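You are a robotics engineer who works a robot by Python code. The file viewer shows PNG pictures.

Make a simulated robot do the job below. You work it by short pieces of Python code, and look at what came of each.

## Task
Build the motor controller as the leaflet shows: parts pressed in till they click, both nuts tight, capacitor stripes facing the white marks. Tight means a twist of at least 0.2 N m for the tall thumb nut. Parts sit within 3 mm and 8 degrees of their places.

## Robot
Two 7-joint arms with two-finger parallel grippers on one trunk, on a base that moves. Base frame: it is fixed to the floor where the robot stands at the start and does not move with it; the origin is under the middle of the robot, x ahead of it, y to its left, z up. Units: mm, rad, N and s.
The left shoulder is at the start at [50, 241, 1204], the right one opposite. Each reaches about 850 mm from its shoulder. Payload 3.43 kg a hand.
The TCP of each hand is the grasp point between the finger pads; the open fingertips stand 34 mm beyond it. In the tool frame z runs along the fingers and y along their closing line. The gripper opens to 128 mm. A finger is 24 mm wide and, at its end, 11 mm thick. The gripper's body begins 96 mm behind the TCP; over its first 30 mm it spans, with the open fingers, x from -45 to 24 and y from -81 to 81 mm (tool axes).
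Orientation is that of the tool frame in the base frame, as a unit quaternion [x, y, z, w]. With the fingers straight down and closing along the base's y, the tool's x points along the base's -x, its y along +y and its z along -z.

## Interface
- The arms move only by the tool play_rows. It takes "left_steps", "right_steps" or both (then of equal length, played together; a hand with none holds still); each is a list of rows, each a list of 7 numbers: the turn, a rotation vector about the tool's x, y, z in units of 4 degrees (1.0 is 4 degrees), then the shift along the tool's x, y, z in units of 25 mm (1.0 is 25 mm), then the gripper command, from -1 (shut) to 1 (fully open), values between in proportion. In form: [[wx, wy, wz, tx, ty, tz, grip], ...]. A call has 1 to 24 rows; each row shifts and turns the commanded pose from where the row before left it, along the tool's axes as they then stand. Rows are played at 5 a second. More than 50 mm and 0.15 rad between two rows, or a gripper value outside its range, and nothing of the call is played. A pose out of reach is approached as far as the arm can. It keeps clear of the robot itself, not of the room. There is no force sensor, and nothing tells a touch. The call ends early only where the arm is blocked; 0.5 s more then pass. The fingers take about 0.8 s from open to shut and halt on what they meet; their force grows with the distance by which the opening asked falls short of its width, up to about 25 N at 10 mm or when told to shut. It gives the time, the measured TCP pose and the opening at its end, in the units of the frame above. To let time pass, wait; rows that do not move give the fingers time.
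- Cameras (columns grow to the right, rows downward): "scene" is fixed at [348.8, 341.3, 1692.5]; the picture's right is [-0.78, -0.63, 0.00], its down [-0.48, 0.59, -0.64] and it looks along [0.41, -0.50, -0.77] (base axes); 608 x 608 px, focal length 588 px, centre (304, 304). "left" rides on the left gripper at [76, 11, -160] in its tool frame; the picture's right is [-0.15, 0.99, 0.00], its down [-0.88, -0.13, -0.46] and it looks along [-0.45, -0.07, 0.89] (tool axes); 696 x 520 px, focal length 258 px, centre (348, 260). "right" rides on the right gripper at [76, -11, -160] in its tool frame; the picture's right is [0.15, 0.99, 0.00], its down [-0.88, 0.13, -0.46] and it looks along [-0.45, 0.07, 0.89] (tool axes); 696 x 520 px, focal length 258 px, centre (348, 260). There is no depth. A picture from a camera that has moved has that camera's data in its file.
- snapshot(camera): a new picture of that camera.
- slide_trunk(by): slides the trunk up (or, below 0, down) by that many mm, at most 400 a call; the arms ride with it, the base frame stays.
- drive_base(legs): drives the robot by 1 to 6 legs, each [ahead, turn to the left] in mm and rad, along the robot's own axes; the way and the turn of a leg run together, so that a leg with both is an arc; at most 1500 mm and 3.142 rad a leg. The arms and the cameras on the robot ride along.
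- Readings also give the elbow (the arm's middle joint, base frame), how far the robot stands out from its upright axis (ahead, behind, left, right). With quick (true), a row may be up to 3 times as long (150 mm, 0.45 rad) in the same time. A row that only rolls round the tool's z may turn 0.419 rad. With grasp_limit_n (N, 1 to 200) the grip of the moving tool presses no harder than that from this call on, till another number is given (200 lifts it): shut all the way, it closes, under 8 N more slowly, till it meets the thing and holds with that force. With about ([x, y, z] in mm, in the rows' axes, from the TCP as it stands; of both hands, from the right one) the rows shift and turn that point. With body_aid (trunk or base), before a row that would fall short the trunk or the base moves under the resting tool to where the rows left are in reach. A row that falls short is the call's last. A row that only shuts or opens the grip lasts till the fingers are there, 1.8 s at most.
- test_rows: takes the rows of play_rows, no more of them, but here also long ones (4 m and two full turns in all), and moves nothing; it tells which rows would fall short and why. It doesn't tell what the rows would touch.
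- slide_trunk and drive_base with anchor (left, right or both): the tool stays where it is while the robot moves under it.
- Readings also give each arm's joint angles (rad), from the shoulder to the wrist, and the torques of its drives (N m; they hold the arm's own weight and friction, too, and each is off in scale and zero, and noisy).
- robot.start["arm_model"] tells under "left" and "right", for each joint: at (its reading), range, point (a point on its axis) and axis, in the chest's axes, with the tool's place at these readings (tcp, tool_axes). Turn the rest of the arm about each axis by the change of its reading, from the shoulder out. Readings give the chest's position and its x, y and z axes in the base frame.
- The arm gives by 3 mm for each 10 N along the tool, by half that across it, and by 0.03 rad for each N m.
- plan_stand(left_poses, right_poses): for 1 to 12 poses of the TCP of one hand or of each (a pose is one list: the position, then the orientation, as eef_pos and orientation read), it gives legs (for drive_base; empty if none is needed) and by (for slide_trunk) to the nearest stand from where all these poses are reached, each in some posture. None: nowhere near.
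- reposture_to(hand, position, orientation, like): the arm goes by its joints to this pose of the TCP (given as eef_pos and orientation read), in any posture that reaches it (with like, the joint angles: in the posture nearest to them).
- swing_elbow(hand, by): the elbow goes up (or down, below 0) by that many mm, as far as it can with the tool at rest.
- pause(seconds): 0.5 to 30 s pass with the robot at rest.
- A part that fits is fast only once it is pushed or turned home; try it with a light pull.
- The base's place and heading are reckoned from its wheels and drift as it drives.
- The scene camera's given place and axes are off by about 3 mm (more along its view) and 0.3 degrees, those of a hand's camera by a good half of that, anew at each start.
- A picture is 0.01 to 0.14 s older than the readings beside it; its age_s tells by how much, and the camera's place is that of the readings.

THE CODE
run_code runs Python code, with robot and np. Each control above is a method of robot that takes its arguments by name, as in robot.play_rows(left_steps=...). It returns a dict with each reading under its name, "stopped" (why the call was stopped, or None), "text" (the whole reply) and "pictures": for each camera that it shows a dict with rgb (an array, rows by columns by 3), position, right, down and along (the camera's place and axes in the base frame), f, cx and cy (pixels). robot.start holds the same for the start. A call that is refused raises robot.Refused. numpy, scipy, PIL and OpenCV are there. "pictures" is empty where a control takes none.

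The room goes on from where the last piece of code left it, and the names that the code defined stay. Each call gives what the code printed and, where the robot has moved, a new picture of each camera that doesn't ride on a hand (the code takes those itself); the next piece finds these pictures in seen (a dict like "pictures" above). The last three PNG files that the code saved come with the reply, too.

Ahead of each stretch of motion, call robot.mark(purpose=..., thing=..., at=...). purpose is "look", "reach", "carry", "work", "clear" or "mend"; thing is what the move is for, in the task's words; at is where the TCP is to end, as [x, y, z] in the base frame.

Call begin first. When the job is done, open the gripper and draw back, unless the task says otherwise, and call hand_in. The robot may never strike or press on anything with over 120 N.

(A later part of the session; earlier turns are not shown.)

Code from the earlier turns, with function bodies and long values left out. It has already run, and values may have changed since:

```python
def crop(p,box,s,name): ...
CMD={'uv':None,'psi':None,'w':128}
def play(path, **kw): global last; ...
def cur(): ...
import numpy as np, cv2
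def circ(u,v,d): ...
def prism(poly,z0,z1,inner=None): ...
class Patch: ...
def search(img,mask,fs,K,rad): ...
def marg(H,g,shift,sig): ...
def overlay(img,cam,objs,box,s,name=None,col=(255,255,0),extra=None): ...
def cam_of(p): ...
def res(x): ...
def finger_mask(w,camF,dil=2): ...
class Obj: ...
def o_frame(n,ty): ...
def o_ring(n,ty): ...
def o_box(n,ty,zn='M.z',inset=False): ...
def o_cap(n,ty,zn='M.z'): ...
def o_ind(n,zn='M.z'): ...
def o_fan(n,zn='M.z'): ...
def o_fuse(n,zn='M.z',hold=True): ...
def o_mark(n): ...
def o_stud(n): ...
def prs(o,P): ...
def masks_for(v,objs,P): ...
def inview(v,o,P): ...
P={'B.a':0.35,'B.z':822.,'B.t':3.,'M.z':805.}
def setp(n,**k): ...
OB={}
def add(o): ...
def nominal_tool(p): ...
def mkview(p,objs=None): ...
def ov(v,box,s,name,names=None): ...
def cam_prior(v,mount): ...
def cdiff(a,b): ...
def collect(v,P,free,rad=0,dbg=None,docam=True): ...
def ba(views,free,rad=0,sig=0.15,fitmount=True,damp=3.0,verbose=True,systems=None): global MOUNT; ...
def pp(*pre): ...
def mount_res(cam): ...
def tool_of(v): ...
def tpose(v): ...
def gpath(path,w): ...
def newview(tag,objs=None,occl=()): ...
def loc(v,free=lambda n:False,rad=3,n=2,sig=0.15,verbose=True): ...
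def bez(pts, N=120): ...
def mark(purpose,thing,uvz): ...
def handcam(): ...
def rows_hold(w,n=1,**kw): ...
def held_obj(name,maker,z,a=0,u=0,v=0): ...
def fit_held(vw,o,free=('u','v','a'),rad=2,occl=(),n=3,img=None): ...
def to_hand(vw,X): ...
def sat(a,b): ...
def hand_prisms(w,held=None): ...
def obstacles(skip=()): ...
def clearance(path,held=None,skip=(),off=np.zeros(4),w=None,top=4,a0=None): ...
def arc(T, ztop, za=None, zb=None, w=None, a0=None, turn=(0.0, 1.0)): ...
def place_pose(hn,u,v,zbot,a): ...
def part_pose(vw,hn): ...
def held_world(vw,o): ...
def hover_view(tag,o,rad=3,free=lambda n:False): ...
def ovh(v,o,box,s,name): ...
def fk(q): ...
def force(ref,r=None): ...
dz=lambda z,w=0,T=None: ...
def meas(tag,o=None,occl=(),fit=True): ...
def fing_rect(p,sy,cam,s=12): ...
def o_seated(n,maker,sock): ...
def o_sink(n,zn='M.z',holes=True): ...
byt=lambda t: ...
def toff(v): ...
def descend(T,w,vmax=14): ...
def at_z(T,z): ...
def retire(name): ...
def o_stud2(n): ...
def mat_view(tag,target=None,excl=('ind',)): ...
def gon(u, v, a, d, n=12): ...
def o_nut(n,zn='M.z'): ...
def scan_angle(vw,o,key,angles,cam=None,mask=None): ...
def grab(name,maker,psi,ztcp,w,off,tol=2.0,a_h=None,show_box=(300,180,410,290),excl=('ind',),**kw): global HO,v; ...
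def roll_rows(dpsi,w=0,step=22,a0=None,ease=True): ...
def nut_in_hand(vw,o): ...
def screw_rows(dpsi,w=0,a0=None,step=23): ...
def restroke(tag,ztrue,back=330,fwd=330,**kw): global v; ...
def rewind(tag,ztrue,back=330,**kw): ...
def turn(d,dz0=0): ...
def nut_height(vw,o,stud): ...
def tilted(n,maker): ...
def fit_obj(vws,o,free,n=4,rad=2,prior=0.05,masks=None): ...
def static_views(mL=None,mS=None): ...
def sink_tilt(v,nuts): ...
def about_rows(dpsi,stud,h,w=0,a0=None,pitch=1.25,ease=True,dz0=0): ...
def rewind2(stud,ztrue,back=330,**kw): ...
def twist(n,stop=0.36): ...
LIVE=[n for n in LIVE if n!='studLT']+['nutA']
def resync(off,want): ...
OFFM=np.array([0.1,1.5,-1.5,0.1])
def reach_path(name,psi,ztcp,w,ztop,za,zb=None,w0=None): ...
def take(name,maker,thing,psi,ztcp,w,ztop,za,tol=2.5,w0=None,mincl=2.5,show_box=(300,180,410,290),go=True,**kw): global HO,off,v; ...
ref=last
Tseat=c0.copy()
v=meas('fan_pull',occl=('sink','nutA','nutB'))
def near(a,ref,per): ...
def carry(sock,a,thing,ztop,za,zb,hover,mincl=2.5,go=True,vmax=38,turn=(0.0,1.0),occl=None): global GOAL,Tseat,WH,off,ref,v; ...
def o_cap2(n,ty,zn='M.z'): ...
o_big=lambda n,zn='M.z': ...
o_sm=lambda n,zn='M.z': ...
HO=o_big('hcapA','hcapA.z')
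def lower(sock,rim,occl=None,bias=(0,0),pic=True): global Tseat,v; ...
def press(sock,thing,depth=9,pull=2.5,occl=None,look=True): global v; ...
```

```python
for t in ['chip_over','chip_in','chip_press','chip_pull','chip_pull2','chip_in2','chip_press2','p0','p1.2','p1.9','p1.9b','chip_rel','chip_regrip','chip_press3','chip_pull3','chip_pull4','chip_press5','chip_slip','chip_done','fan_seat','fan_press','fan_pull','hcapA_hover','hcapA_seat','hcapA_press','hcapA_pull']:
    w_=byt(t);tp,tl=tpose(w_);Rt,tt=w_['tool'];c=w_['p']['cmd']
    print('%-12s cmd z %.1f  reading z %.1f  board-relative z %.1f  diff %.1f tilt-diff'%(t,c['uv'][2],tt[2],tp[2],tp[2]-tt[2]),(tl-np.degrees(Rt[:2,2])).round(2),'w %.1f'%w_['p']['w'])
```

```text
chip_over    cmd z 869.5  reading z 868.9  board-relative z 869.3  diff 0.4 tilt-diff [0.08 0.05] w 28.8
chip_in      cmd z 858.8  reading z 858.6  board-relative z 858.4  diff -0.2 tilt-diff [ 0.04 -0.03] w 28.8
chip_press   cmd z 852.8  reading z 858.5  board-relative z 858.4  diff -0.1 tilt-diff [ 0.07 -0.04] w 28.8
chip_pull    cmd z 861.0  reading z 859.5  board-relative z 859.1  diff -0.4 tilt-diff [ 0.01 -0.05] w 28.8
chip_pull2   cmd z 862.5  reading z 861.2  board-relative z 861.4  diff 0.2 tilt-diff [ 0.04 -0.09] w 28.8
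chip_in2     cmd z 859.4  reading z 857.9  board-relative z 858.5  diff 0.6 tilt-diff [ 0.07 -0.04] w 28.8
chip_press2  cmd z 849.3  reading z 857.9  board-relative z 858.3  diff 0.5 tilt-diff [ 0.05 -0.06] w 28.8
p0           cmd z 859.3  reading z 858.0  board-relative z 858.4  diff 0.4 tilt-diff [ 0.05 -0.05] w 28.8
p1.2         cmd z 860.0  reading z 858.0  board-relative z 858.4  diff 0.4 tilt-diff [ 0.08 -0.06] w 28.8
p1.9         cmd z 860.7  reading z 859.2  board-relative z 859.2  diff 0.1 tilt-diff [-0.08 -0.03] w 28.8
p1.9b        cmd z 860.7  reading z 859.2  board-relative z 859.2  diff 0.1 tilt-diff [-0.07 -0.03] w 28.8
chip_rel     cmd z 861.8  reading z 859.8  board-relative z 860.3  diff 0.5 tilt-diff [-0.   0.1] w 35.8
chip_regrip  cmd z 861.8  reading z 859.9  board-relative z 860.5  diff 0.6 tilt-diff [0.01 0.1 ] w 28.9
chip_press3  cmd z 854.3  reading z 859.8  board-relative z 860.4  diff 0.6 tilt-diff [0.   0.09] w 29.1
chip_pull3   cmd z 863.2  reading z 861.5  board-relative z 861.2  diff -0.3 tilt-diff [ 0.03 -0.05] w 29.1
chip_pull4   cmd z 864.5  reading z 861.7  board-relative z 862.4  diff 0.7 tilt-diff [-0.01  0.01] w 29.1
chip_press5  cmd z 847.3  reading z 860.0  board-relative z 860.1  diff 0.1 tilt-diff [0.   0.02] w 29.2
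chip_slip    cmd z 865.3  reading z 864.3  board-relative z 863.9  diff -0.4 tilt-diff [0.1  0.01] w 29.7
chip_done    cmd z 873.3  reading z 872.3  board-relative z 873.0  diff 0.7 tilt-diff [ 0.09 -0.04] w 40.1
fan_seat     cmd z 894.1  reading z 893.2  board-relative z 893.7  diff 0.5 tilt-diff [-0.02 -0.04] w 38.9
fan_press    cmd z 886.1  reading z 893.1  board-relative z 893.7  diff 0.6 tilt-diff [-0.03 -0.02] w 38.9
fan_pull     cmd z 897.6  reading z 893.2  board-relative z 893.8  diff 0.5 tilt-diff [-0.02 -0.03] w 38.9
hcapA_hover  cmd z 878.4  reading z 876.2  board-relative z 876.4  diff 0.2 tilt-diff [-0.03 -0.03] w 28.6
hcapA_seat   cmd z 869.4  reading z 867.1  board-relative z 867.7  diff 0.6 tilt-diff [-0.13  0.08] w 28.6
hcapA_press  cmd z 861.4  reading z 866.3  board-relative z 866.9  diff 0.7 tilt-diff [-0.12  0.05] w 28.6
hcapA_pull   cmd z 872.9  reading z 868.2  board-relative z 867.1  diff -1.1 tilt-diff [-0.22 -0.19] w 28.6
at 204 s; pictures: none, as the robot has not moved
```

```python
def seated(name,maker,sock):
    x=part_pose(v,HO.name);setp(name,u=x[0],v=x[1],a=x[3],z=x[2]+0.4)
    OB[name]=o_seated(name,maker(name,name+'.z'),sock)
    if sock in LIVE: LIVE.remove(sock)
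    if name not in LIVE: LIVE.append(name)
    SEAT[name]=(sock,x.copy())
SEAT={}
def letgo(thing,w,zup,back=-1.0):
    mark('clear',thing,at_z(cur(),zup))
    a=dz(back);b_=dz(back,w)
    play([a,b_])
seated('capA',o_big,'Scap1')
for n,mk in(('capB',o_big),('capC',o_sm)):
    OB[n]=mk(n)
sv=dict(CMD);CMD.update(uv=dz(-1)[:3],w=44)
for psi in (-20,-35):
    T,path=reach_path('capB',psi,850.5,44,930,905)
    print(len(path));clearance(path,off=OFFM,top=8);print(play(path[:24],test=True))
print(np.array(path).round(1))
CMD.update(sv)
```

```text
23
clear [('capA', (6.5, 'finger', 0)), ('capB', (7.0, 'finger', 19)), ('Scap2', (10.3, 'finger', 0)), ('jig', (14.4, 'finger', 0)), ('wall', (17.1, 'body', 22)), ('nutB', (23.4, 'finger', 6)), ('nutA', (23.5, 'finger', 4)), ('fan', (24.4, 'finger', 5))]
every row is in reach
23
clear [('capA', (6.5, 'finger', 0)), ('capB', (7.0, 'finger', 22)), ('Scap2', (10.3, 'finger', 0)), ('jig', (14.4, 'finger', 0)), ('wall', (17.2, 'body', 18)), ('relO', (20.0, 'finger', 20)), ('nutB', (23.4, 'finger', 6)), ('nutA', (23.5, 'finger', 4))]
every row is in reach
[[ 679.1    1.9  884.1    3.9   44. ]
 [ 679.1    1.1  913.6    3.3   44. ]
 [ 678.7  -27.6  930.     0.8   44. ]
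 [ 678.2  -64.5  930.    -1.7   44. ]
 [ 677.6 -101.4  930.    -4.1   44. ]
 [ 677.1 -138.4  930.    -6.6   44. ]
 [ 676.6 -175.3  930.    -9.1   44. ]
 [ 676.  -212.2  930.   -11.5   44. ]
 [ 675.5 -249.1  930.   -14.    44. ]
 [ 675.  -286.   930.   -16.5   44. ]
 [ 674.5 -322.9  930.   -19.    44. ]
 [ 673.9 -359.8  930.   -21.4   44. ]
 [ 673.4 -396.7  930.   -23.9   44. ]
 [ 672.9 -433.6  930.   -26.4   44. ]
 [ 672.4 -470.6  930.   -28.8   44. ]
 [ 671.8 -507.5  930.   -31.3   44. ]
 [ 671.5 -528.2  912.2  -33.3   44. ]
 [ 671.5 -531.   893.6  -34.6   44. ]
 [ 671.5 -531.2  885.9  -35.1   44. ]
 [ 671.5 -531.2  875.3  -35.1   44. ]
 [ 671.5 -531.2  865.8  -35.1   44. ]
 [ 671.5 -531.2  857.6  -35.1   44. ]
 [ 671.5 -531.2  852.   -35.1   44. ]]
at 204 s; pictures: scene
```

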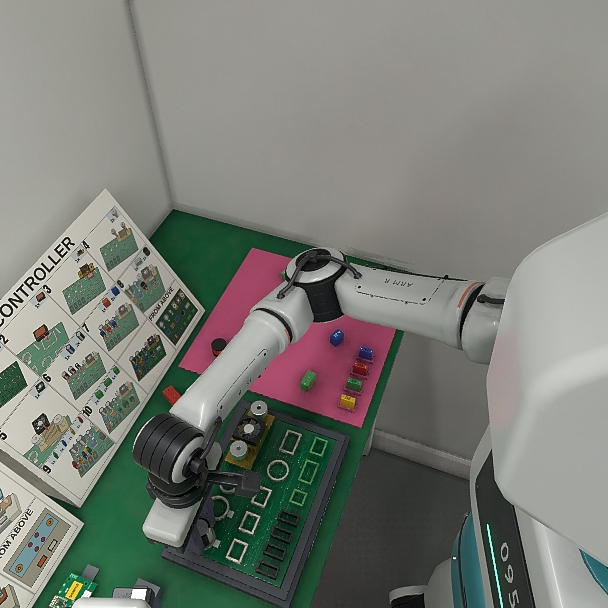

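```python
letgo('black capacitor',44,905)
ok=take('capB',o_big,'second black capacitor',-52,850.5,44,930,905)
print(ok)
crop(v['p'],(300,180,410,290),8,'b.png')
```

```text
t 205.3 tcp [678.4   3.  869.1] psi 4.01 tilt [ 0.34 -0.04] w 43.6 elbow [ 610. -288. 1097.] chest z 1199.7 stop None
   q [1.154, 0.611, -1.319, 1.719, -1.909, 1.62, -1.806] tau [15.97, 1.01, 6.79, 0.61, -0.04, -0.19, -0.04]
clear [('capA', (6.5, 'finger', 0)), ('capB', (7.6, 'finger', 19)), ('Scap2', (10.3, 'finger', 0)), ('jig', (14.4, 'finger', 0)), ('relO', (17.4, 'finger', 22)), ('nutB', (23.4, 'finger', 6))]
t 210.3 tcp [ 671.5 -531.2  850.8] psi -52.19 tilt [-0.23 -0.12] w 43.6 elbow [ 408. -521. 1225.] chest z 1199.6 stop None
   q [0.901, 1.754, -1.415, 1.477, -1.393, 1.086, -2.192] tau [3.59, 11.09, 6.31, -1.71, -0.02, -0.22, -0.08]
capB_pre 7 med 0.10 {'relB2': 0.9} [-0.3  1.8 -0.6 -0.9 -1.2 -0.2]
mount [-2.22 -2.45  2.96  1.33  0.03  1.06] max step 0.22
tool [ 671.07 -529.76  850.45  -52.26] tilt [-0.09 -0.07] minus cmd [-0.41  1.48 -1.55 -0.16]
capB [np.float64(671.56), np.float64(-529.79), np.float64(-104.78)] moved [np.float64(-0.02), np.float64(-0.05), np.float64(0.26)] seen
in hand frame [  0.32   0.46 -47.07]
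t 211.1 tcp [ 671.7 -531.2  850.7] psi -52.08 tilt [-0.07 -0.09] w 28.3 elbow [ 408. -521. 1225.] chest z 1199.6 stop None
   q [0.901, 1.754, -1.417, 1.477, -1.393, 1.084, -2.192] tau [3.76, 12.27, 5.76, -1.73, -0.06, -0.04, -0.07]
tool [ 671.27 -529.66  850.29  -52.26] tilt [-0.06 -0.07] minus cmd [-0.21  1.58 -1.71 -0.16]
held hcapB {'u': np.float64(0.36), 'v': np.float64(0.1), 'z': -47.31, 'a': np.float64(-52.65)} sd [0.04 0.05 0.62] noise 15.7
True
at 211 s; pictures: scene, a.png, b.png
```

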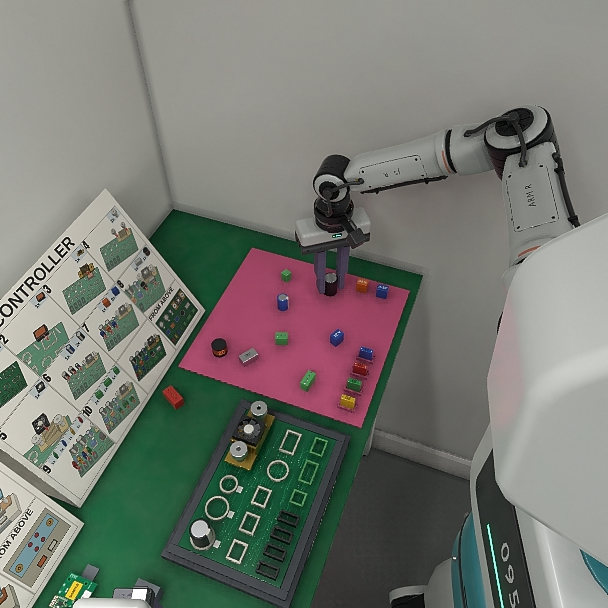

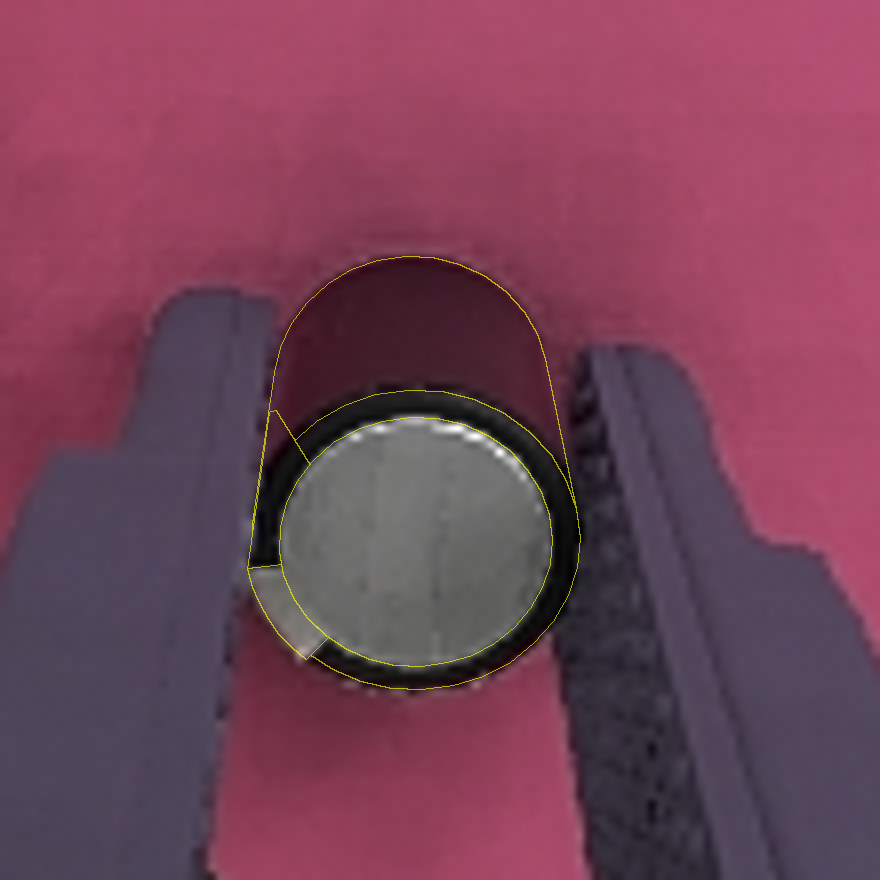

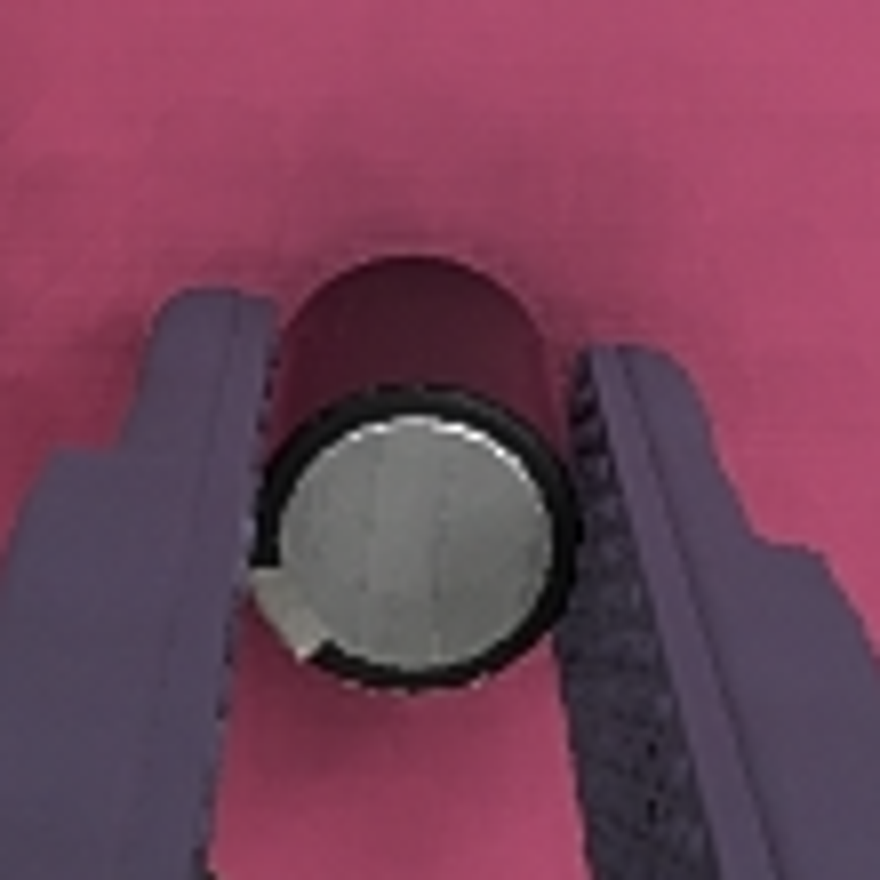

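```python
print(carry('Scap2',-179.4,'second black capacitor',932,885,900,9))
```

```text
20 rows to [ 678.   -43.9  869.2 -126.9    0. ]
clear [('Scap2', (4.0, 'held', 19)), ('jig', (8.0, 'held', 18)), ('capA', (10.5, 'finger', 17)), ('Scap3', (12.3, 'held', 19)), ('nutB', (15.1, 'held', 11)), ('nutA', (15.2, 'held', 13))]
t 215.3 tcp [678.2 -43.4 877.9] psi -126.65 tilt [0.04 0.25] w 28.3 elbow [ 596. -332. 1094.] chest z 1200.9 stop None
   q [1.084, 0.747, -1.229, 1.826, -1.911, 1.651, 0.422] tau [15.08, 1.81, 6.82, 1.0, 0.03, -0.28, -0.1]
hcapB_hover 6 med 0.10 {'capA': 0.9} [ 0.6 -0.2  0.4 -0.6  2.5  4.3]
mount [-2.22 -2.45  2.96  1.33  0.03  1.05] 
tool [ 678.33  -43.57  877.35 -126.45] tilt [-0.05  0.19] minus cmd [ 0.32  0.35 -0.86  0.45]
held hcapB {'u': np.float64(0.44), 'v': np.float64(-0.04), 'z': -47.31, 'a': np.float64(-52.29)} sd [0.05 0.06 0.99] noise 17.2
part [ 677.99  -43.75  830.04 -178.74] goal [ 677.68  -43.57  820.9  -179.4 ]
True
at 215 s; pictures: scene, a.png, b.png
```

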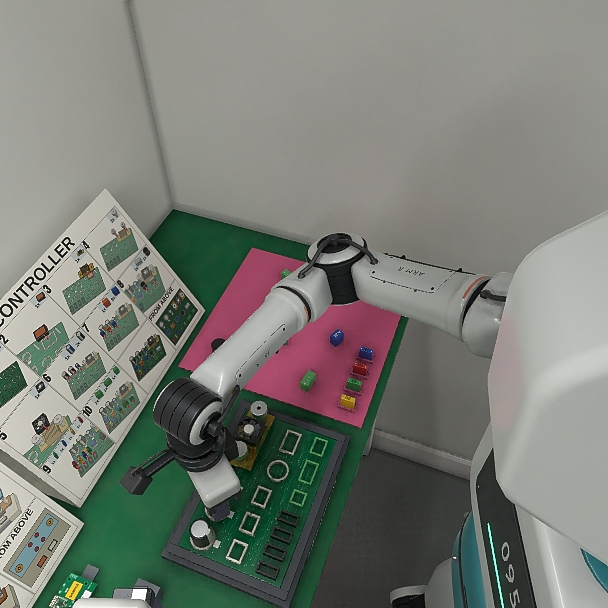

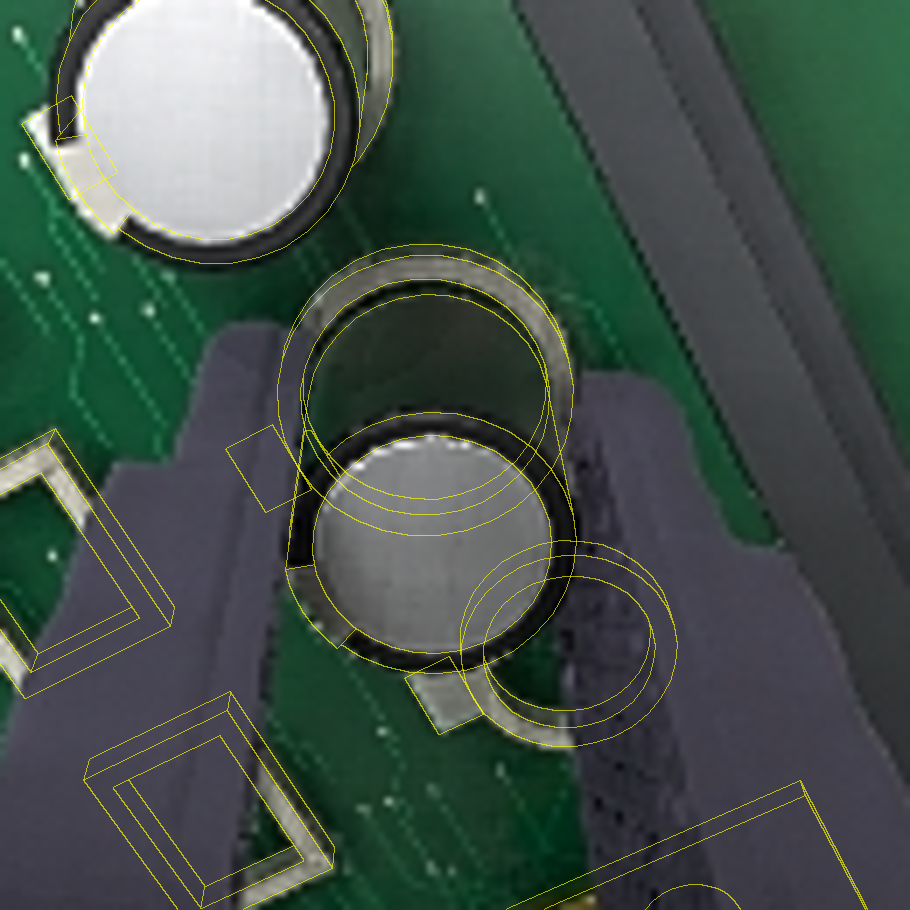

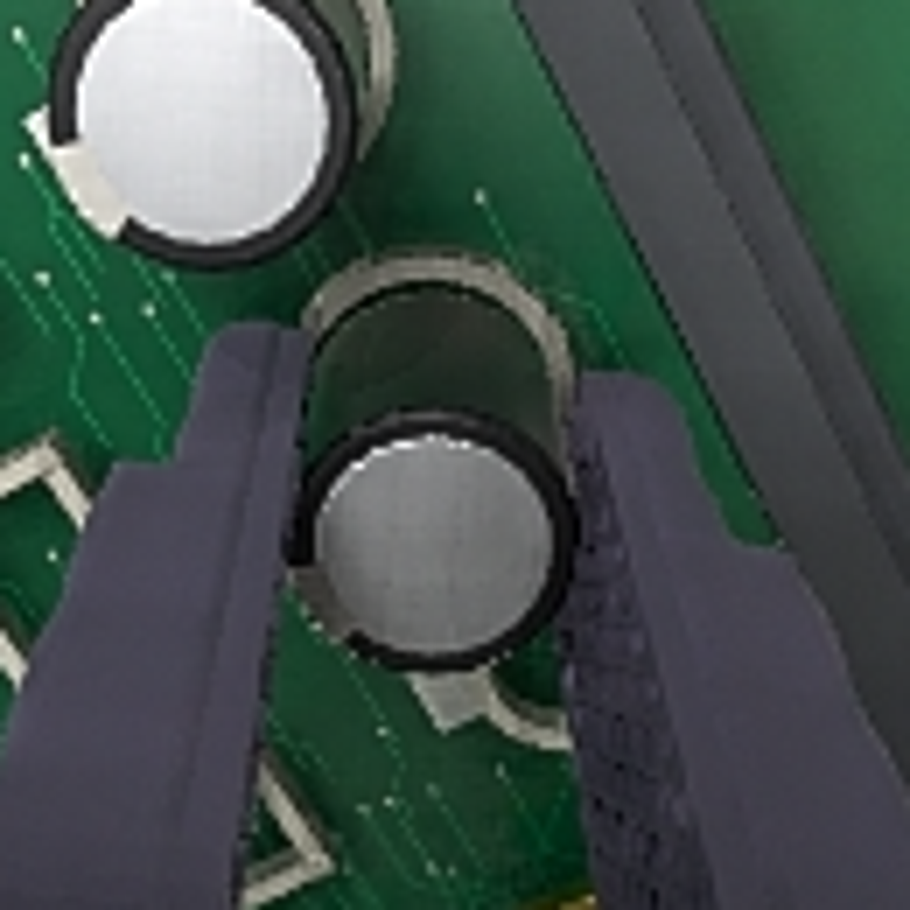

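```python
off=loc(v,lambda n:n in('capA.u','capA.v','capA.a'),rad=1);pp('capA');print(part_pose(v,HO.name).round(2))
e,F=lower('Scap2',5,pic=False)
def good(e,F): return e[2]<1.2 and np.abs(e[:2]).max()<1.3 and abs(e[3])<4 and abs(F[2])<8
if good(e,F): e,F=press('Scap2','second black capacitor',pull=1.5)
else: ovh(v,HO,(290,170,420,300),7,'a.png')
```

```text
hcapB_hover 6 med 0.09 {} [ 0.1 -0.3  0.2 -0.5  1.3  4.7]
mount [-2.22 -2.45  2.96  1.33  0.03  1.05] max step 0.06
tool [ 678.05  -43.6   877.09 -126.43] tilt [0.01 0.19] minus cmd [ 0.03  0.32 -1.13  0.47]
capA: u=677.14 v=2.10 a=182.68 z=820.04
[ 677.76  -43.78  829.77 -178.71]
corr [-0.08  0.21 -8.87 -0.69]
t 216.5 tcp [677.7 -40.8 866.4] psi -127.38 tilt [-0.03  0.11] w 28.3 elbow [ 594. -332. 1095.] chest z 1200.9 stop None
   q [1.07, 0.742, -1.237, 1.815, -1.929, 1.637, 0.433] tau [14.0, 0.28, 6.18, 1.11, 0.34, -0.71, -0.03]
force on part (U,V,Z) [-0.9  2.4 -2.7] torque [-0.06 -0.   -0.07]
hcapB_seat 7 med 0.10 {} [ 0.5 -1.   1.2 -3.9  2.   1.9]
mount [-2.22 -2.45  2.96  1.33  0.03  1.05] 
tool [ 677.82  -43.37  868.21 -127.31] tilt [-0.04 -0.1 ] minus cmd [-0.12  0.34 -0.13  0.28]
held hcapB {'u': np.float64(0.49), 'v': np.float64(-0.03), 'z': -47.31, 'a': np.float64(-52.29)} sd [0.04 0.06] noise 17.8
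  part [ 677.47  -43.82  820.9  -179.59]
  minus goal [-0.22 -0.25  0.   -0.19]
t 217.4 tcp [677.7 -40.8 866.3] psi -127.38 tilt [0.08 0.14] w 28.3 elbow [ 597. -332. 1088.] chest z 1201.3 stop None
   q [1.068, 0.74, -1.237, 1.813, -1.93, 1.635, 0.429] tau [6.94, -1.26, 0.67, 0.12, 0.35, -1.53, -0.01]
force on part (U,V,Z) [ -1.1   6.3 -22.4] torque [-0.15 -0.18 -0.08]
hcapB_press 7 med 0.09 {} [ 0.6 -1.2  1.1 -4.6  1.7  1.6]
mount [-2.22 -2.45  2.96  1.33  0.02  1.05] 
tool [ 677.77  -43.35  868.3  -127.28] tilt [ 0.14 -0.09] minus cmd [-0.17  0.36  7.96  0.31]
held hcapB {'u': np.float64(0.49), 'v': np.float64(0.0), 'z': -47.31, 'a': np.float64(-52.29)} sd [0.05 0.06] noise 15.9
  part [ 677.59  -43.81  820.99 -179.57]
t 218.3 tcp [677.3 -40.6 866.4] psi -127.28 tilt [0.15 0.29] w 28.3 elbow [ 594. -332. 1092.] chest z 1200.6 stop None
   q [1.07, 0.744, -1.237, 1.82, -1.929, 1.635, 0.433] tau [16.75, 1.31, 8.43, 1.1, 0.11, -0.11, 0.03]
force on part (U,V,Z) [-0.3 -0.3  5.2] torque [-0.06  0.06 -0.13]
hcapB_pull 7 med 0.12 {} [ 1.1 -1.5  1.1 -4.9  1.1 -0.3]
mount [-2.22 -2.45  2.96  1.33  0.02  1.05] 
tool [ 677.85  -43.36  868.41 -127.28] tilt [ 0.11 -0.06] minus cmd [-0.09  0.35 -2.42  0.31]
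held hcapB {'u': np.float64(0.49), 'v': np.float64(0.0), 'z': -47.31, 'a': np.float64(-52.29)} sd [0.05 0.06] noise 18.6
  part [ 677.64  -43.8   821.1  -179.56]
  minus goal [-0.04 -0.23  0.2  -0.16]
at 218 s; pictures: scene, a.png, b.png
```

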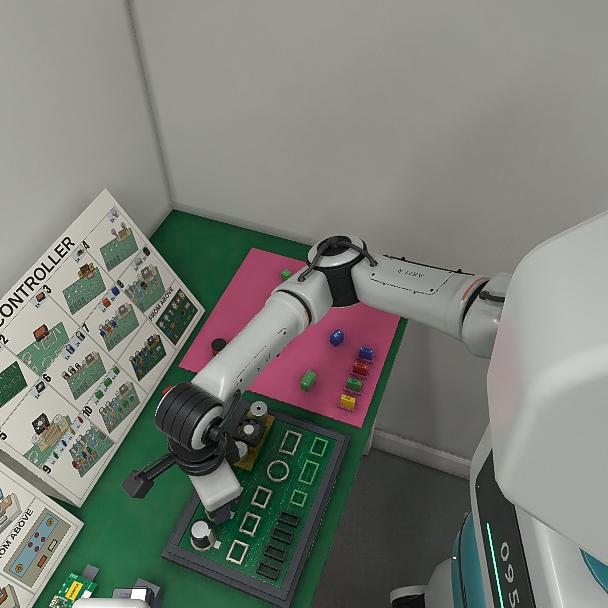

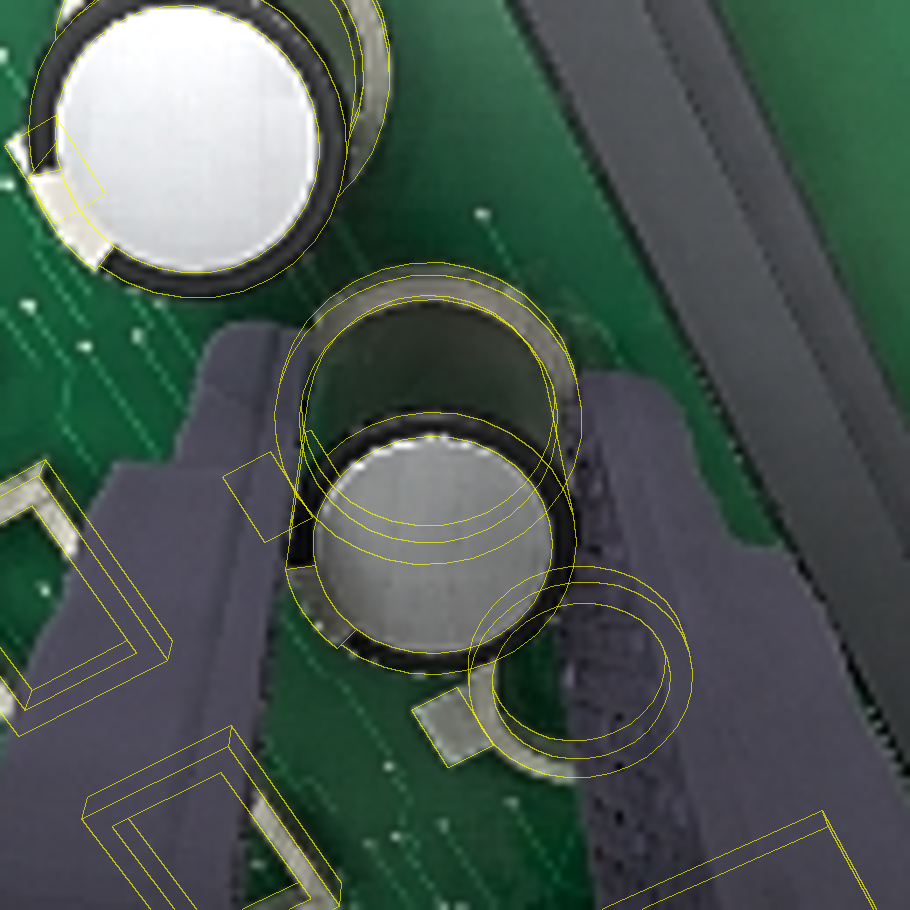

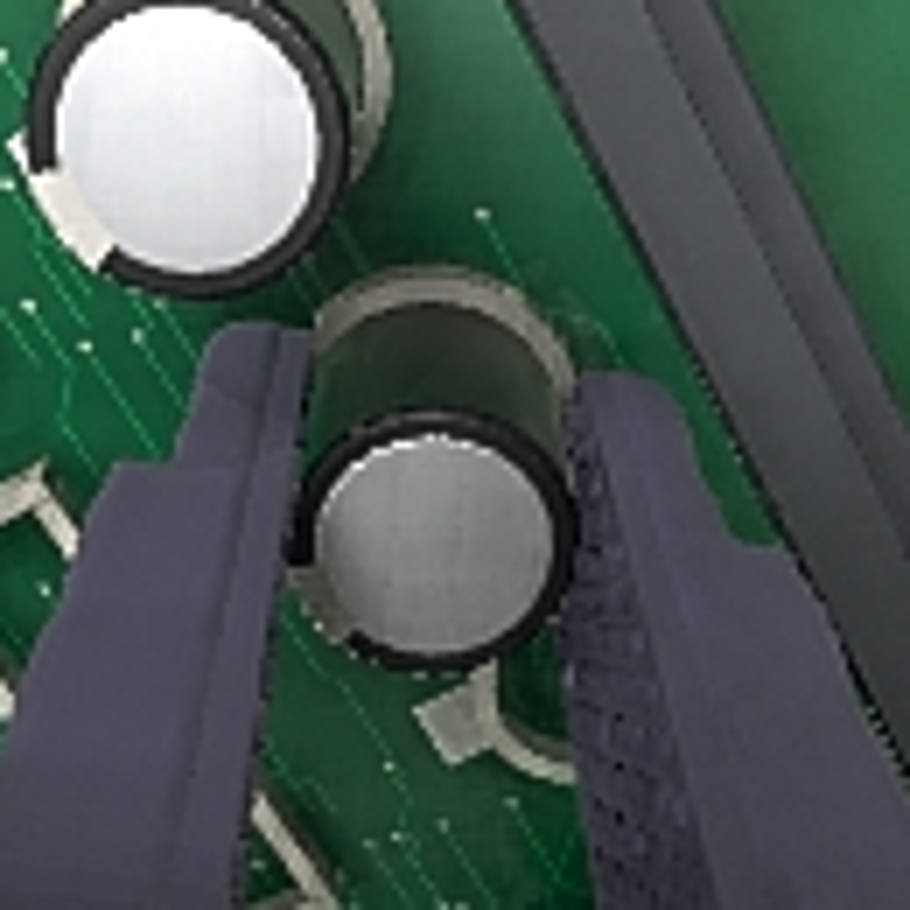

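```python
play([dz(2.8),dz(2.8)])
F=force(ref);v=meas('hcapB_pull2',occl=('Scap2',))
crop(v['p'],(200,100,520,320),4,'b.png')
```

```text
t 218.9 tcp [678.1 -42.6 867.5] psi -127.38 tilt [0.18 0.18] w 28.3 elbow [ 594. -333. 1092.] chest z 1200.8 stop None
   q [1.07, 0.747, -1.234, 1.822, -1.927, 1.634, 0.433] tau [17.83, 1.9, 9.2, 1.27, 0.12, -0.17, -0.02]
force on part (U,V,Z) [ 0.1 -0.6  7.6] torque [ 0.03  0.11 -0.08]
hcapB_pull2 7 med 0.10 {} [ 0.3 -0.   0.3 -4.5  0.2  2.1]
mount [-2.22 -2.45  2.96  1.33  0.02  1.05] 
tool [ 677.92  -43.44  868.53 -127.3 ] tilt [0.13 0.09] minus cmd [-0.01  0.27 -3.61  0.29]
held hcapB {'u': np.float64(0.48), 'v': np.float64(0.0), 'z': -47.31, 'a': np.float64(-52.29)} sd [0.05 0.06] noise 17.3
  part [ 677.74  -43.75  821.22 -179.59]
at 219 s; pictures: scene, b.png
```

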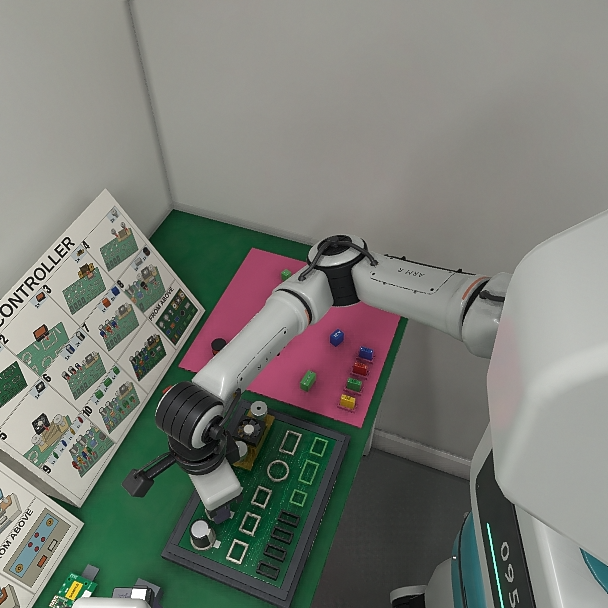

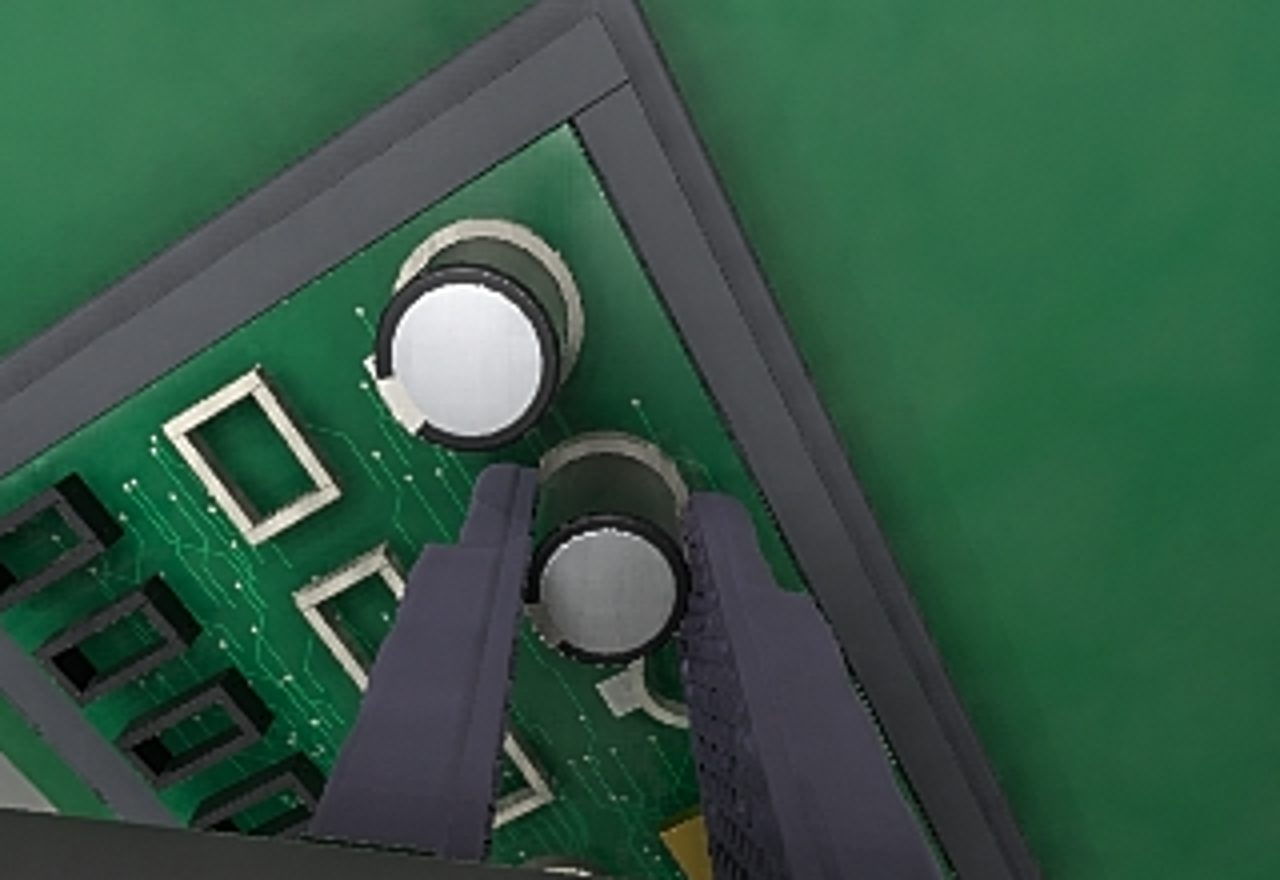

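```python
seated('capB',o_big,'Scap2')
letgo('second black capacitor',38,905,back=0)
ok=take('capC',o_sm,'blue capacitor',-92,848.5,38,930,905)
print(ok)
crop(v['p'],(300,180,410,290),8,'b.png')
```

```text
t 219.7 tcp [676.7 -41.  868.6] psi -127.47 tilt [ 0.25 -0.04] w 38.4 elbow [ 595. -329. 1089.] chest z 1200.9 stop None
   q [1.072, 0.74, -1.239, 1.822, -1.932, 1.641, 0.44] tau [15.88, 0.42, 6.26, 1.28, -0.07, -0.16, -0.05]
clear [('capB', (4.0, 'finger', 0)), ('capC', (8.0, 'finger', 18)), ('capA', (8.3, 'finger', 0)), ('Scap3', (12.8, 'finger', 0)), ('jig', (14.4, 'finger', 0)), ('Srel2', (16.4, 'finger', 0))]
t 223.9 tcp [ 743.3 -458.4  847.8] psi -92.40 tilt [-0.03 -0.16] w 38.4 elbow [ 462. -498. 1183.] chest z 1200.9 stop None
   q [0.831, 1.508, -1.159, 1.391, -1.557, 1.243, -1.309] tau [7.3, 12.76, 5.8, -0.84, 0.09, -0.26, -0.05]
capC_pre 6 med 0.10 {} [-0.2  1.2  0.7  1.7  1.1 -0.6]
mount [-2.22 -2.45  2.96  1.33  0.02  1.05] max step 0.19
tool [ 742.89 -456.79  848.14  -92.39] tilt [-0.06 -0.07] minus cmd [-0.49  1.49 -1.86 -0.29]
capC [np.float64(743.4), np.float64(-456.78), np.float64(-165.97)] moved [np.float64(-0.08), np.float64(0.01), np.float64(0.59)] seen
in hand frame [ -0.09   0.56 -44.76]
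t 224.7 tcp [ 743.  -458.7  847.7] psi -91.74 tilt [ 0.04 -0.25] w 20.3 elbow [ 462. -498. 1183.] chest z 1200.9 stop None
   q [0.831, 1.508, -1.159, 1.391, -1.557, 1.243, -1.318] tau [7.87, 11.81, 6.43, -1.27, 0.03, -0.16, -0.06]
tool [ 742.47 -457.1   848.4   -91.91] tilt [ 0.03 -0.17] minus cmd [-0.91  1.19 -1.6   0.19]
held hcapC {'u': np.float64(0.1), 'v': np.float64(0.02), 'z': -45.42, 'a': np.float64(-73.2)} sd [0.06 0.09 1.65] noise 14.4
True
at 225 s; pictures: scene, a.png, b.png
```

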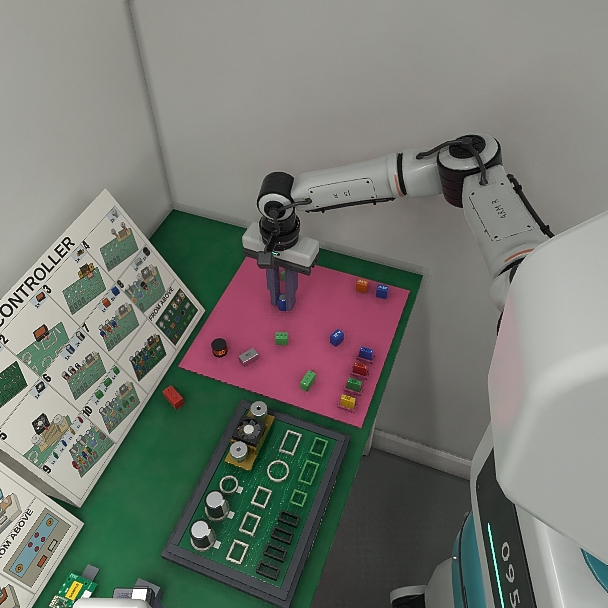

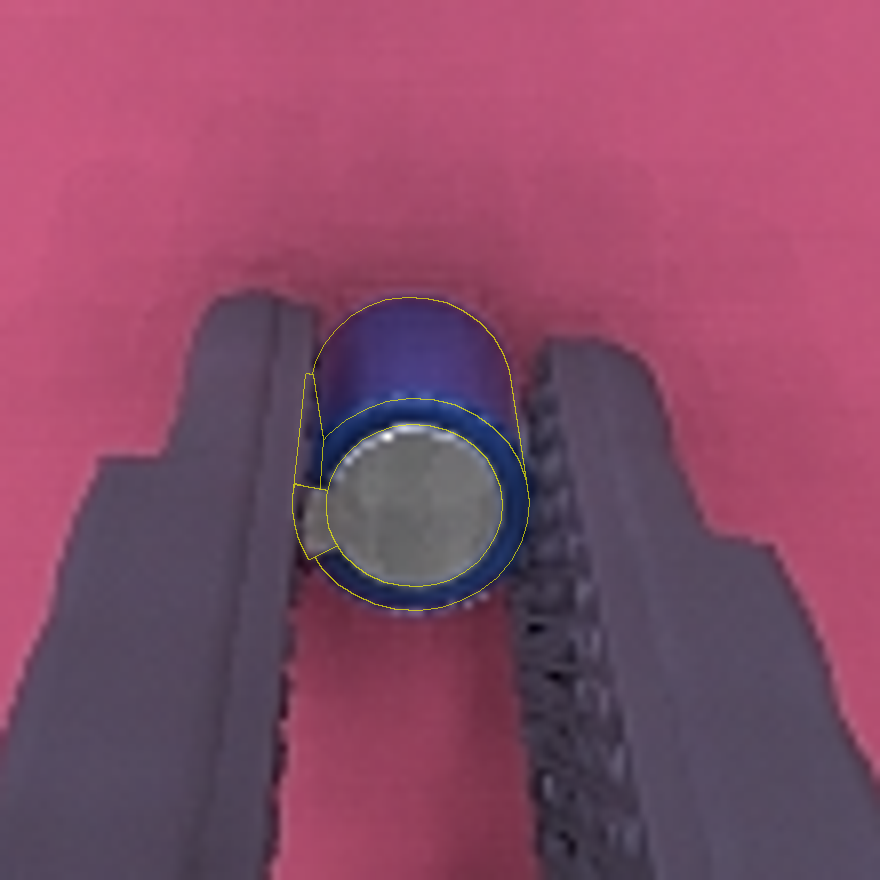

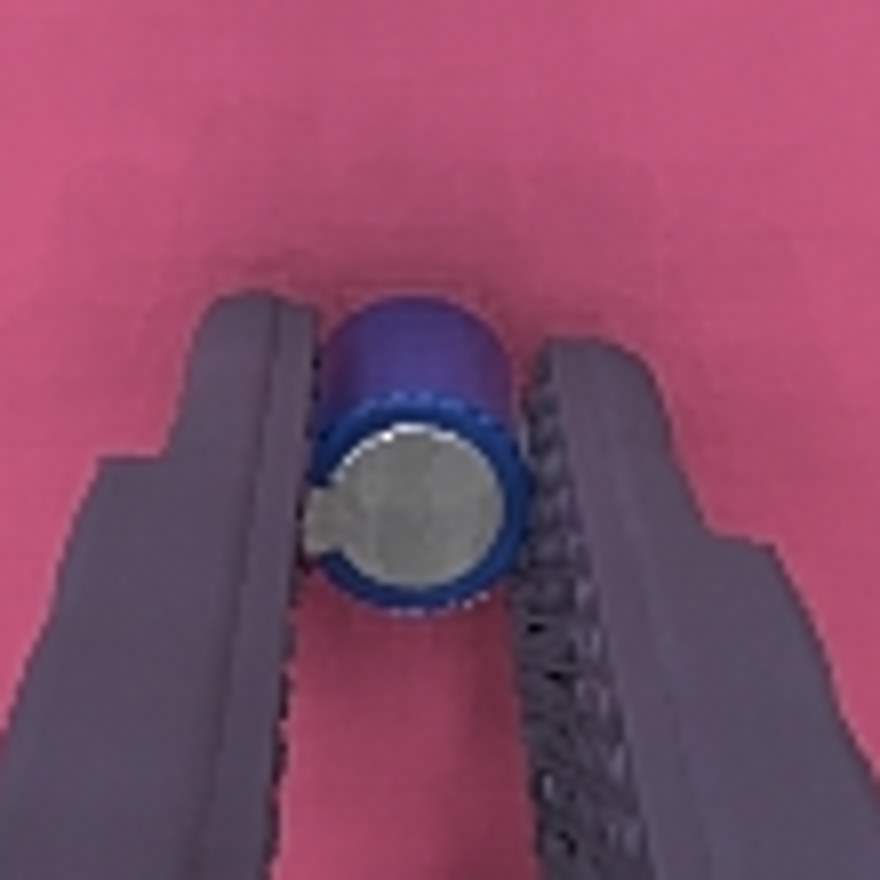

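```python
P['hcapC.a']=-73.5
print(carry('Scap3',-179.3,'blue capacitor',934,880,918,9))
```

```text
17 rows to [ 678.2  -84.   867.3 -106.     0. ]
clear [('Scap3', (4.4, 'held', 15)), ('jig', (8.0, 'held', 15)), ('sink', (10.6, 'finger', 15)), ('capB', (11.7, 'finger', 14)), ('nutA', (13.7, 'held', 13)), ('nutB', (19.0, 'held', 9))]
t 228.5 tcp [678.  -82.2 874.9] psi -106.06 tilt [-0.11  0.2 ] w 20.3 elbow [ 579. -372. 1100.] chest z 1200.4 stop None
   q [1.052, 0.869, -1.21, 1.89, -1.892, 1.625, 0.01] tau [15.03, 3.61, 7.71, 0.99, 0.09, -0.11, -0.07]
hcapC_hover 13 med 0.09 {} [ 0.5 -1.8  0.6  0.6  2.9 -0.4]
mount [-2.22 -2.45  2.96  1.33  0.02  1.05] 
tool [ 677.87  -83.62  874.62 -106.07] tilt [-0.3   0.26] minus cmd [-0.29  0.4  -1.7  -0.12]
held hcapC {'u': np.float64(0.16), 'v': np.float64(0.02), 'z': -45.42, 'a': np.float64(-74.13)} sd [0.06 0.09 1.02] noise 12.6
part [ 677.6   -83.57  829.2  -180.2 ] goal [ 677.95  -83.42  820.9  -179.3 ]
True
at 228 s; pictures: scene, a.png, b.png
```

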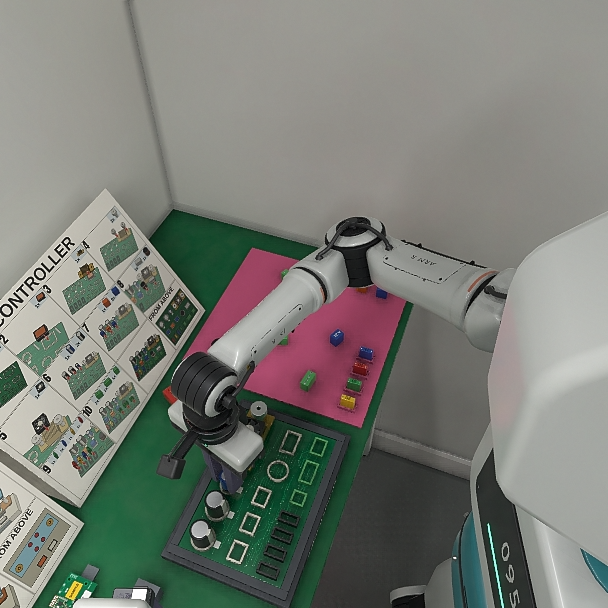

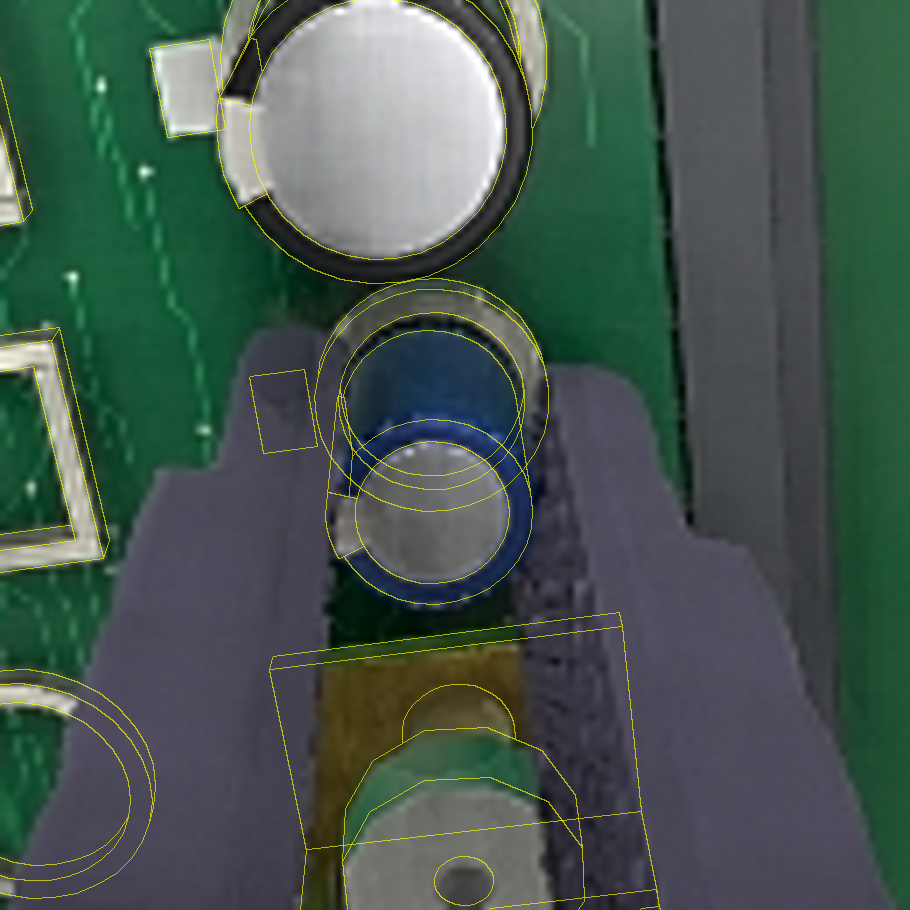

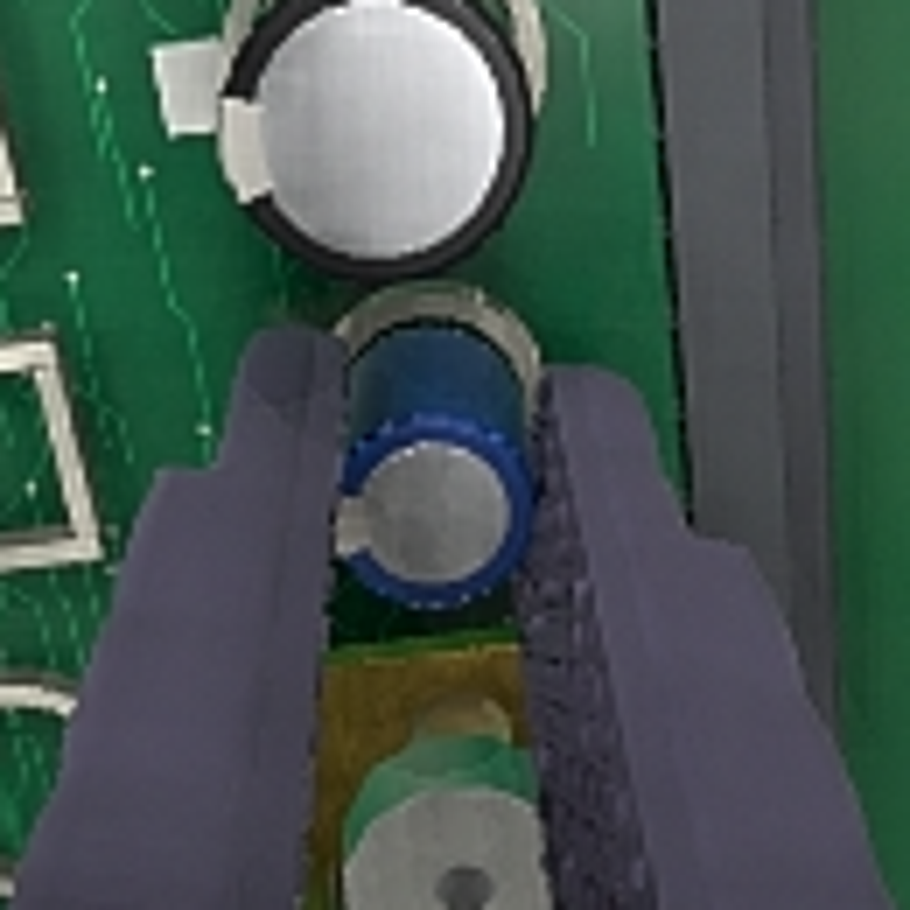

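```python
P['hcapC.a']=-73.8
e,F=lower('Scap3',5,pic=False)
if good(e,F): e,F=press('Scap3','blue capacitor',pull=2.5)
else: ovh(v,HO,(290,170,420,300),7,'a.png')
```

```text
corr [ 0.35  0.15 -8.3   0.57]
t 229.6 tcp [678.6 -82.1 866.8] psi -105.41 tilt [-0.11  0.2 ] w 20.3 elbow [ 580. -369. 1096.] chest z 1200.5 stop None
   q [1.04, 0.866, -1.218, 1.881, -1.908, 1.607, -0.003] tau [13.02, 1.87, 6.1, 0.27, -0.11, -0.45, -0.07]
force on part (U,V,Z) [ 1.   2.1 -6.9] torque [-0.17 -0.04  0.  ]
hcapC_seat 13 med 0.10 {} [ 0.6 -1.8  0.4 -0.2  3.7  0.3]
mount [-2.22 -2.45  2.96  1.33  0.01  1.05] 
tool [ 678.03  -83.7   866.21 -105.55] tilt [-0.27  0.29] minus cmd [-0.48  0.18 -0.81 -0.16]
held hcapC {'u': np.float64(0.16), 'v': np.float64(0.0), 'z': -45.42, 'a': -73.8} sd [0.06 0.09] noise 12.3
  part [ 677.77  -83.62  820.79 -179.35]
  minus goal [-0.18 -0.2  -0.11 -0.05]
t 230.6 tcp [678.3 -82.3 865.1] psi -105.41 tilt [ 0.05 -0.1 ] w 20.3 elbow [ 577. -368. 1097.] chest z 1200.6 stop None
   q [1.038, 0.86, -1.22, 1.873, -1.911, 1.609, -0.007] tau [9.55, 1.05, 2.14, -0.75, -0.7, -1.48, -0.06]
force on part (U,V,Z) [  3.7   5.8 -22. ] torque [-0.22 -0.21  0.01]
hcapC_press 13 med 0.11 {} [ 0.9 -1.8  0.4  2.4  1.9  0.1]
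mount [-2.22 -2.45  2.96  1.33  0.01  1.05] 
tool [ 677.84  -83.85  865.22 -105.44] tilt [-0.16 -0.02] minus cmd [-0.67  0.02  6.2  -0.06]
held hcapC {'u': np.float64(0.15), 'v': np.float64(-0.02), 'z': -45.42, 'a': -73.8} sd [0.06 0.09] noise 12.4
  part [ 677.66  -84.    819.8  -179.24]
t 231.8 tcp [679.5 -82.9 866.5] psi -105.41 tilt [0.26 0.01] w 20.6 elbow [ 579. -368. 1096.] chest z 1201.0 stop None
   q [1.04, 0.867, -1.218, 1.885, -1.911, 1.609, -0.002] tau [18.58, 1.13, 10.07, 1.45, 0.04, -0.25, 0.04]
force on part (U,V,Z) [0.3 2.  7.7] torque [-0.27  0.   -0.11]
hcapC_pull 13 med 0.09 {} [-0.3 -1.  -0.7 -2.   5.1  0.9]
mount [-2.22 -2.45  2.96  1.34  0.01  1.05] 
tool [ 677.86  -83.87  865.52 -105.39] tilt [-0.16 -0.01] minus cmd [-0.65  0.   -5.   -0.01]
held hcapC {'u': np.float64(0.15), 'v': np.float64(-0.02), 'z': -45.42, 'a': -73.8} sd [0.06 0.09] noise 12.7
  part [ 677.67  -84.02  820.1  -179.19]
  minus goal [-0.28 -0.59 -0.8   0.11]
at 232 s; pictures: scene, a.png, b.png
```

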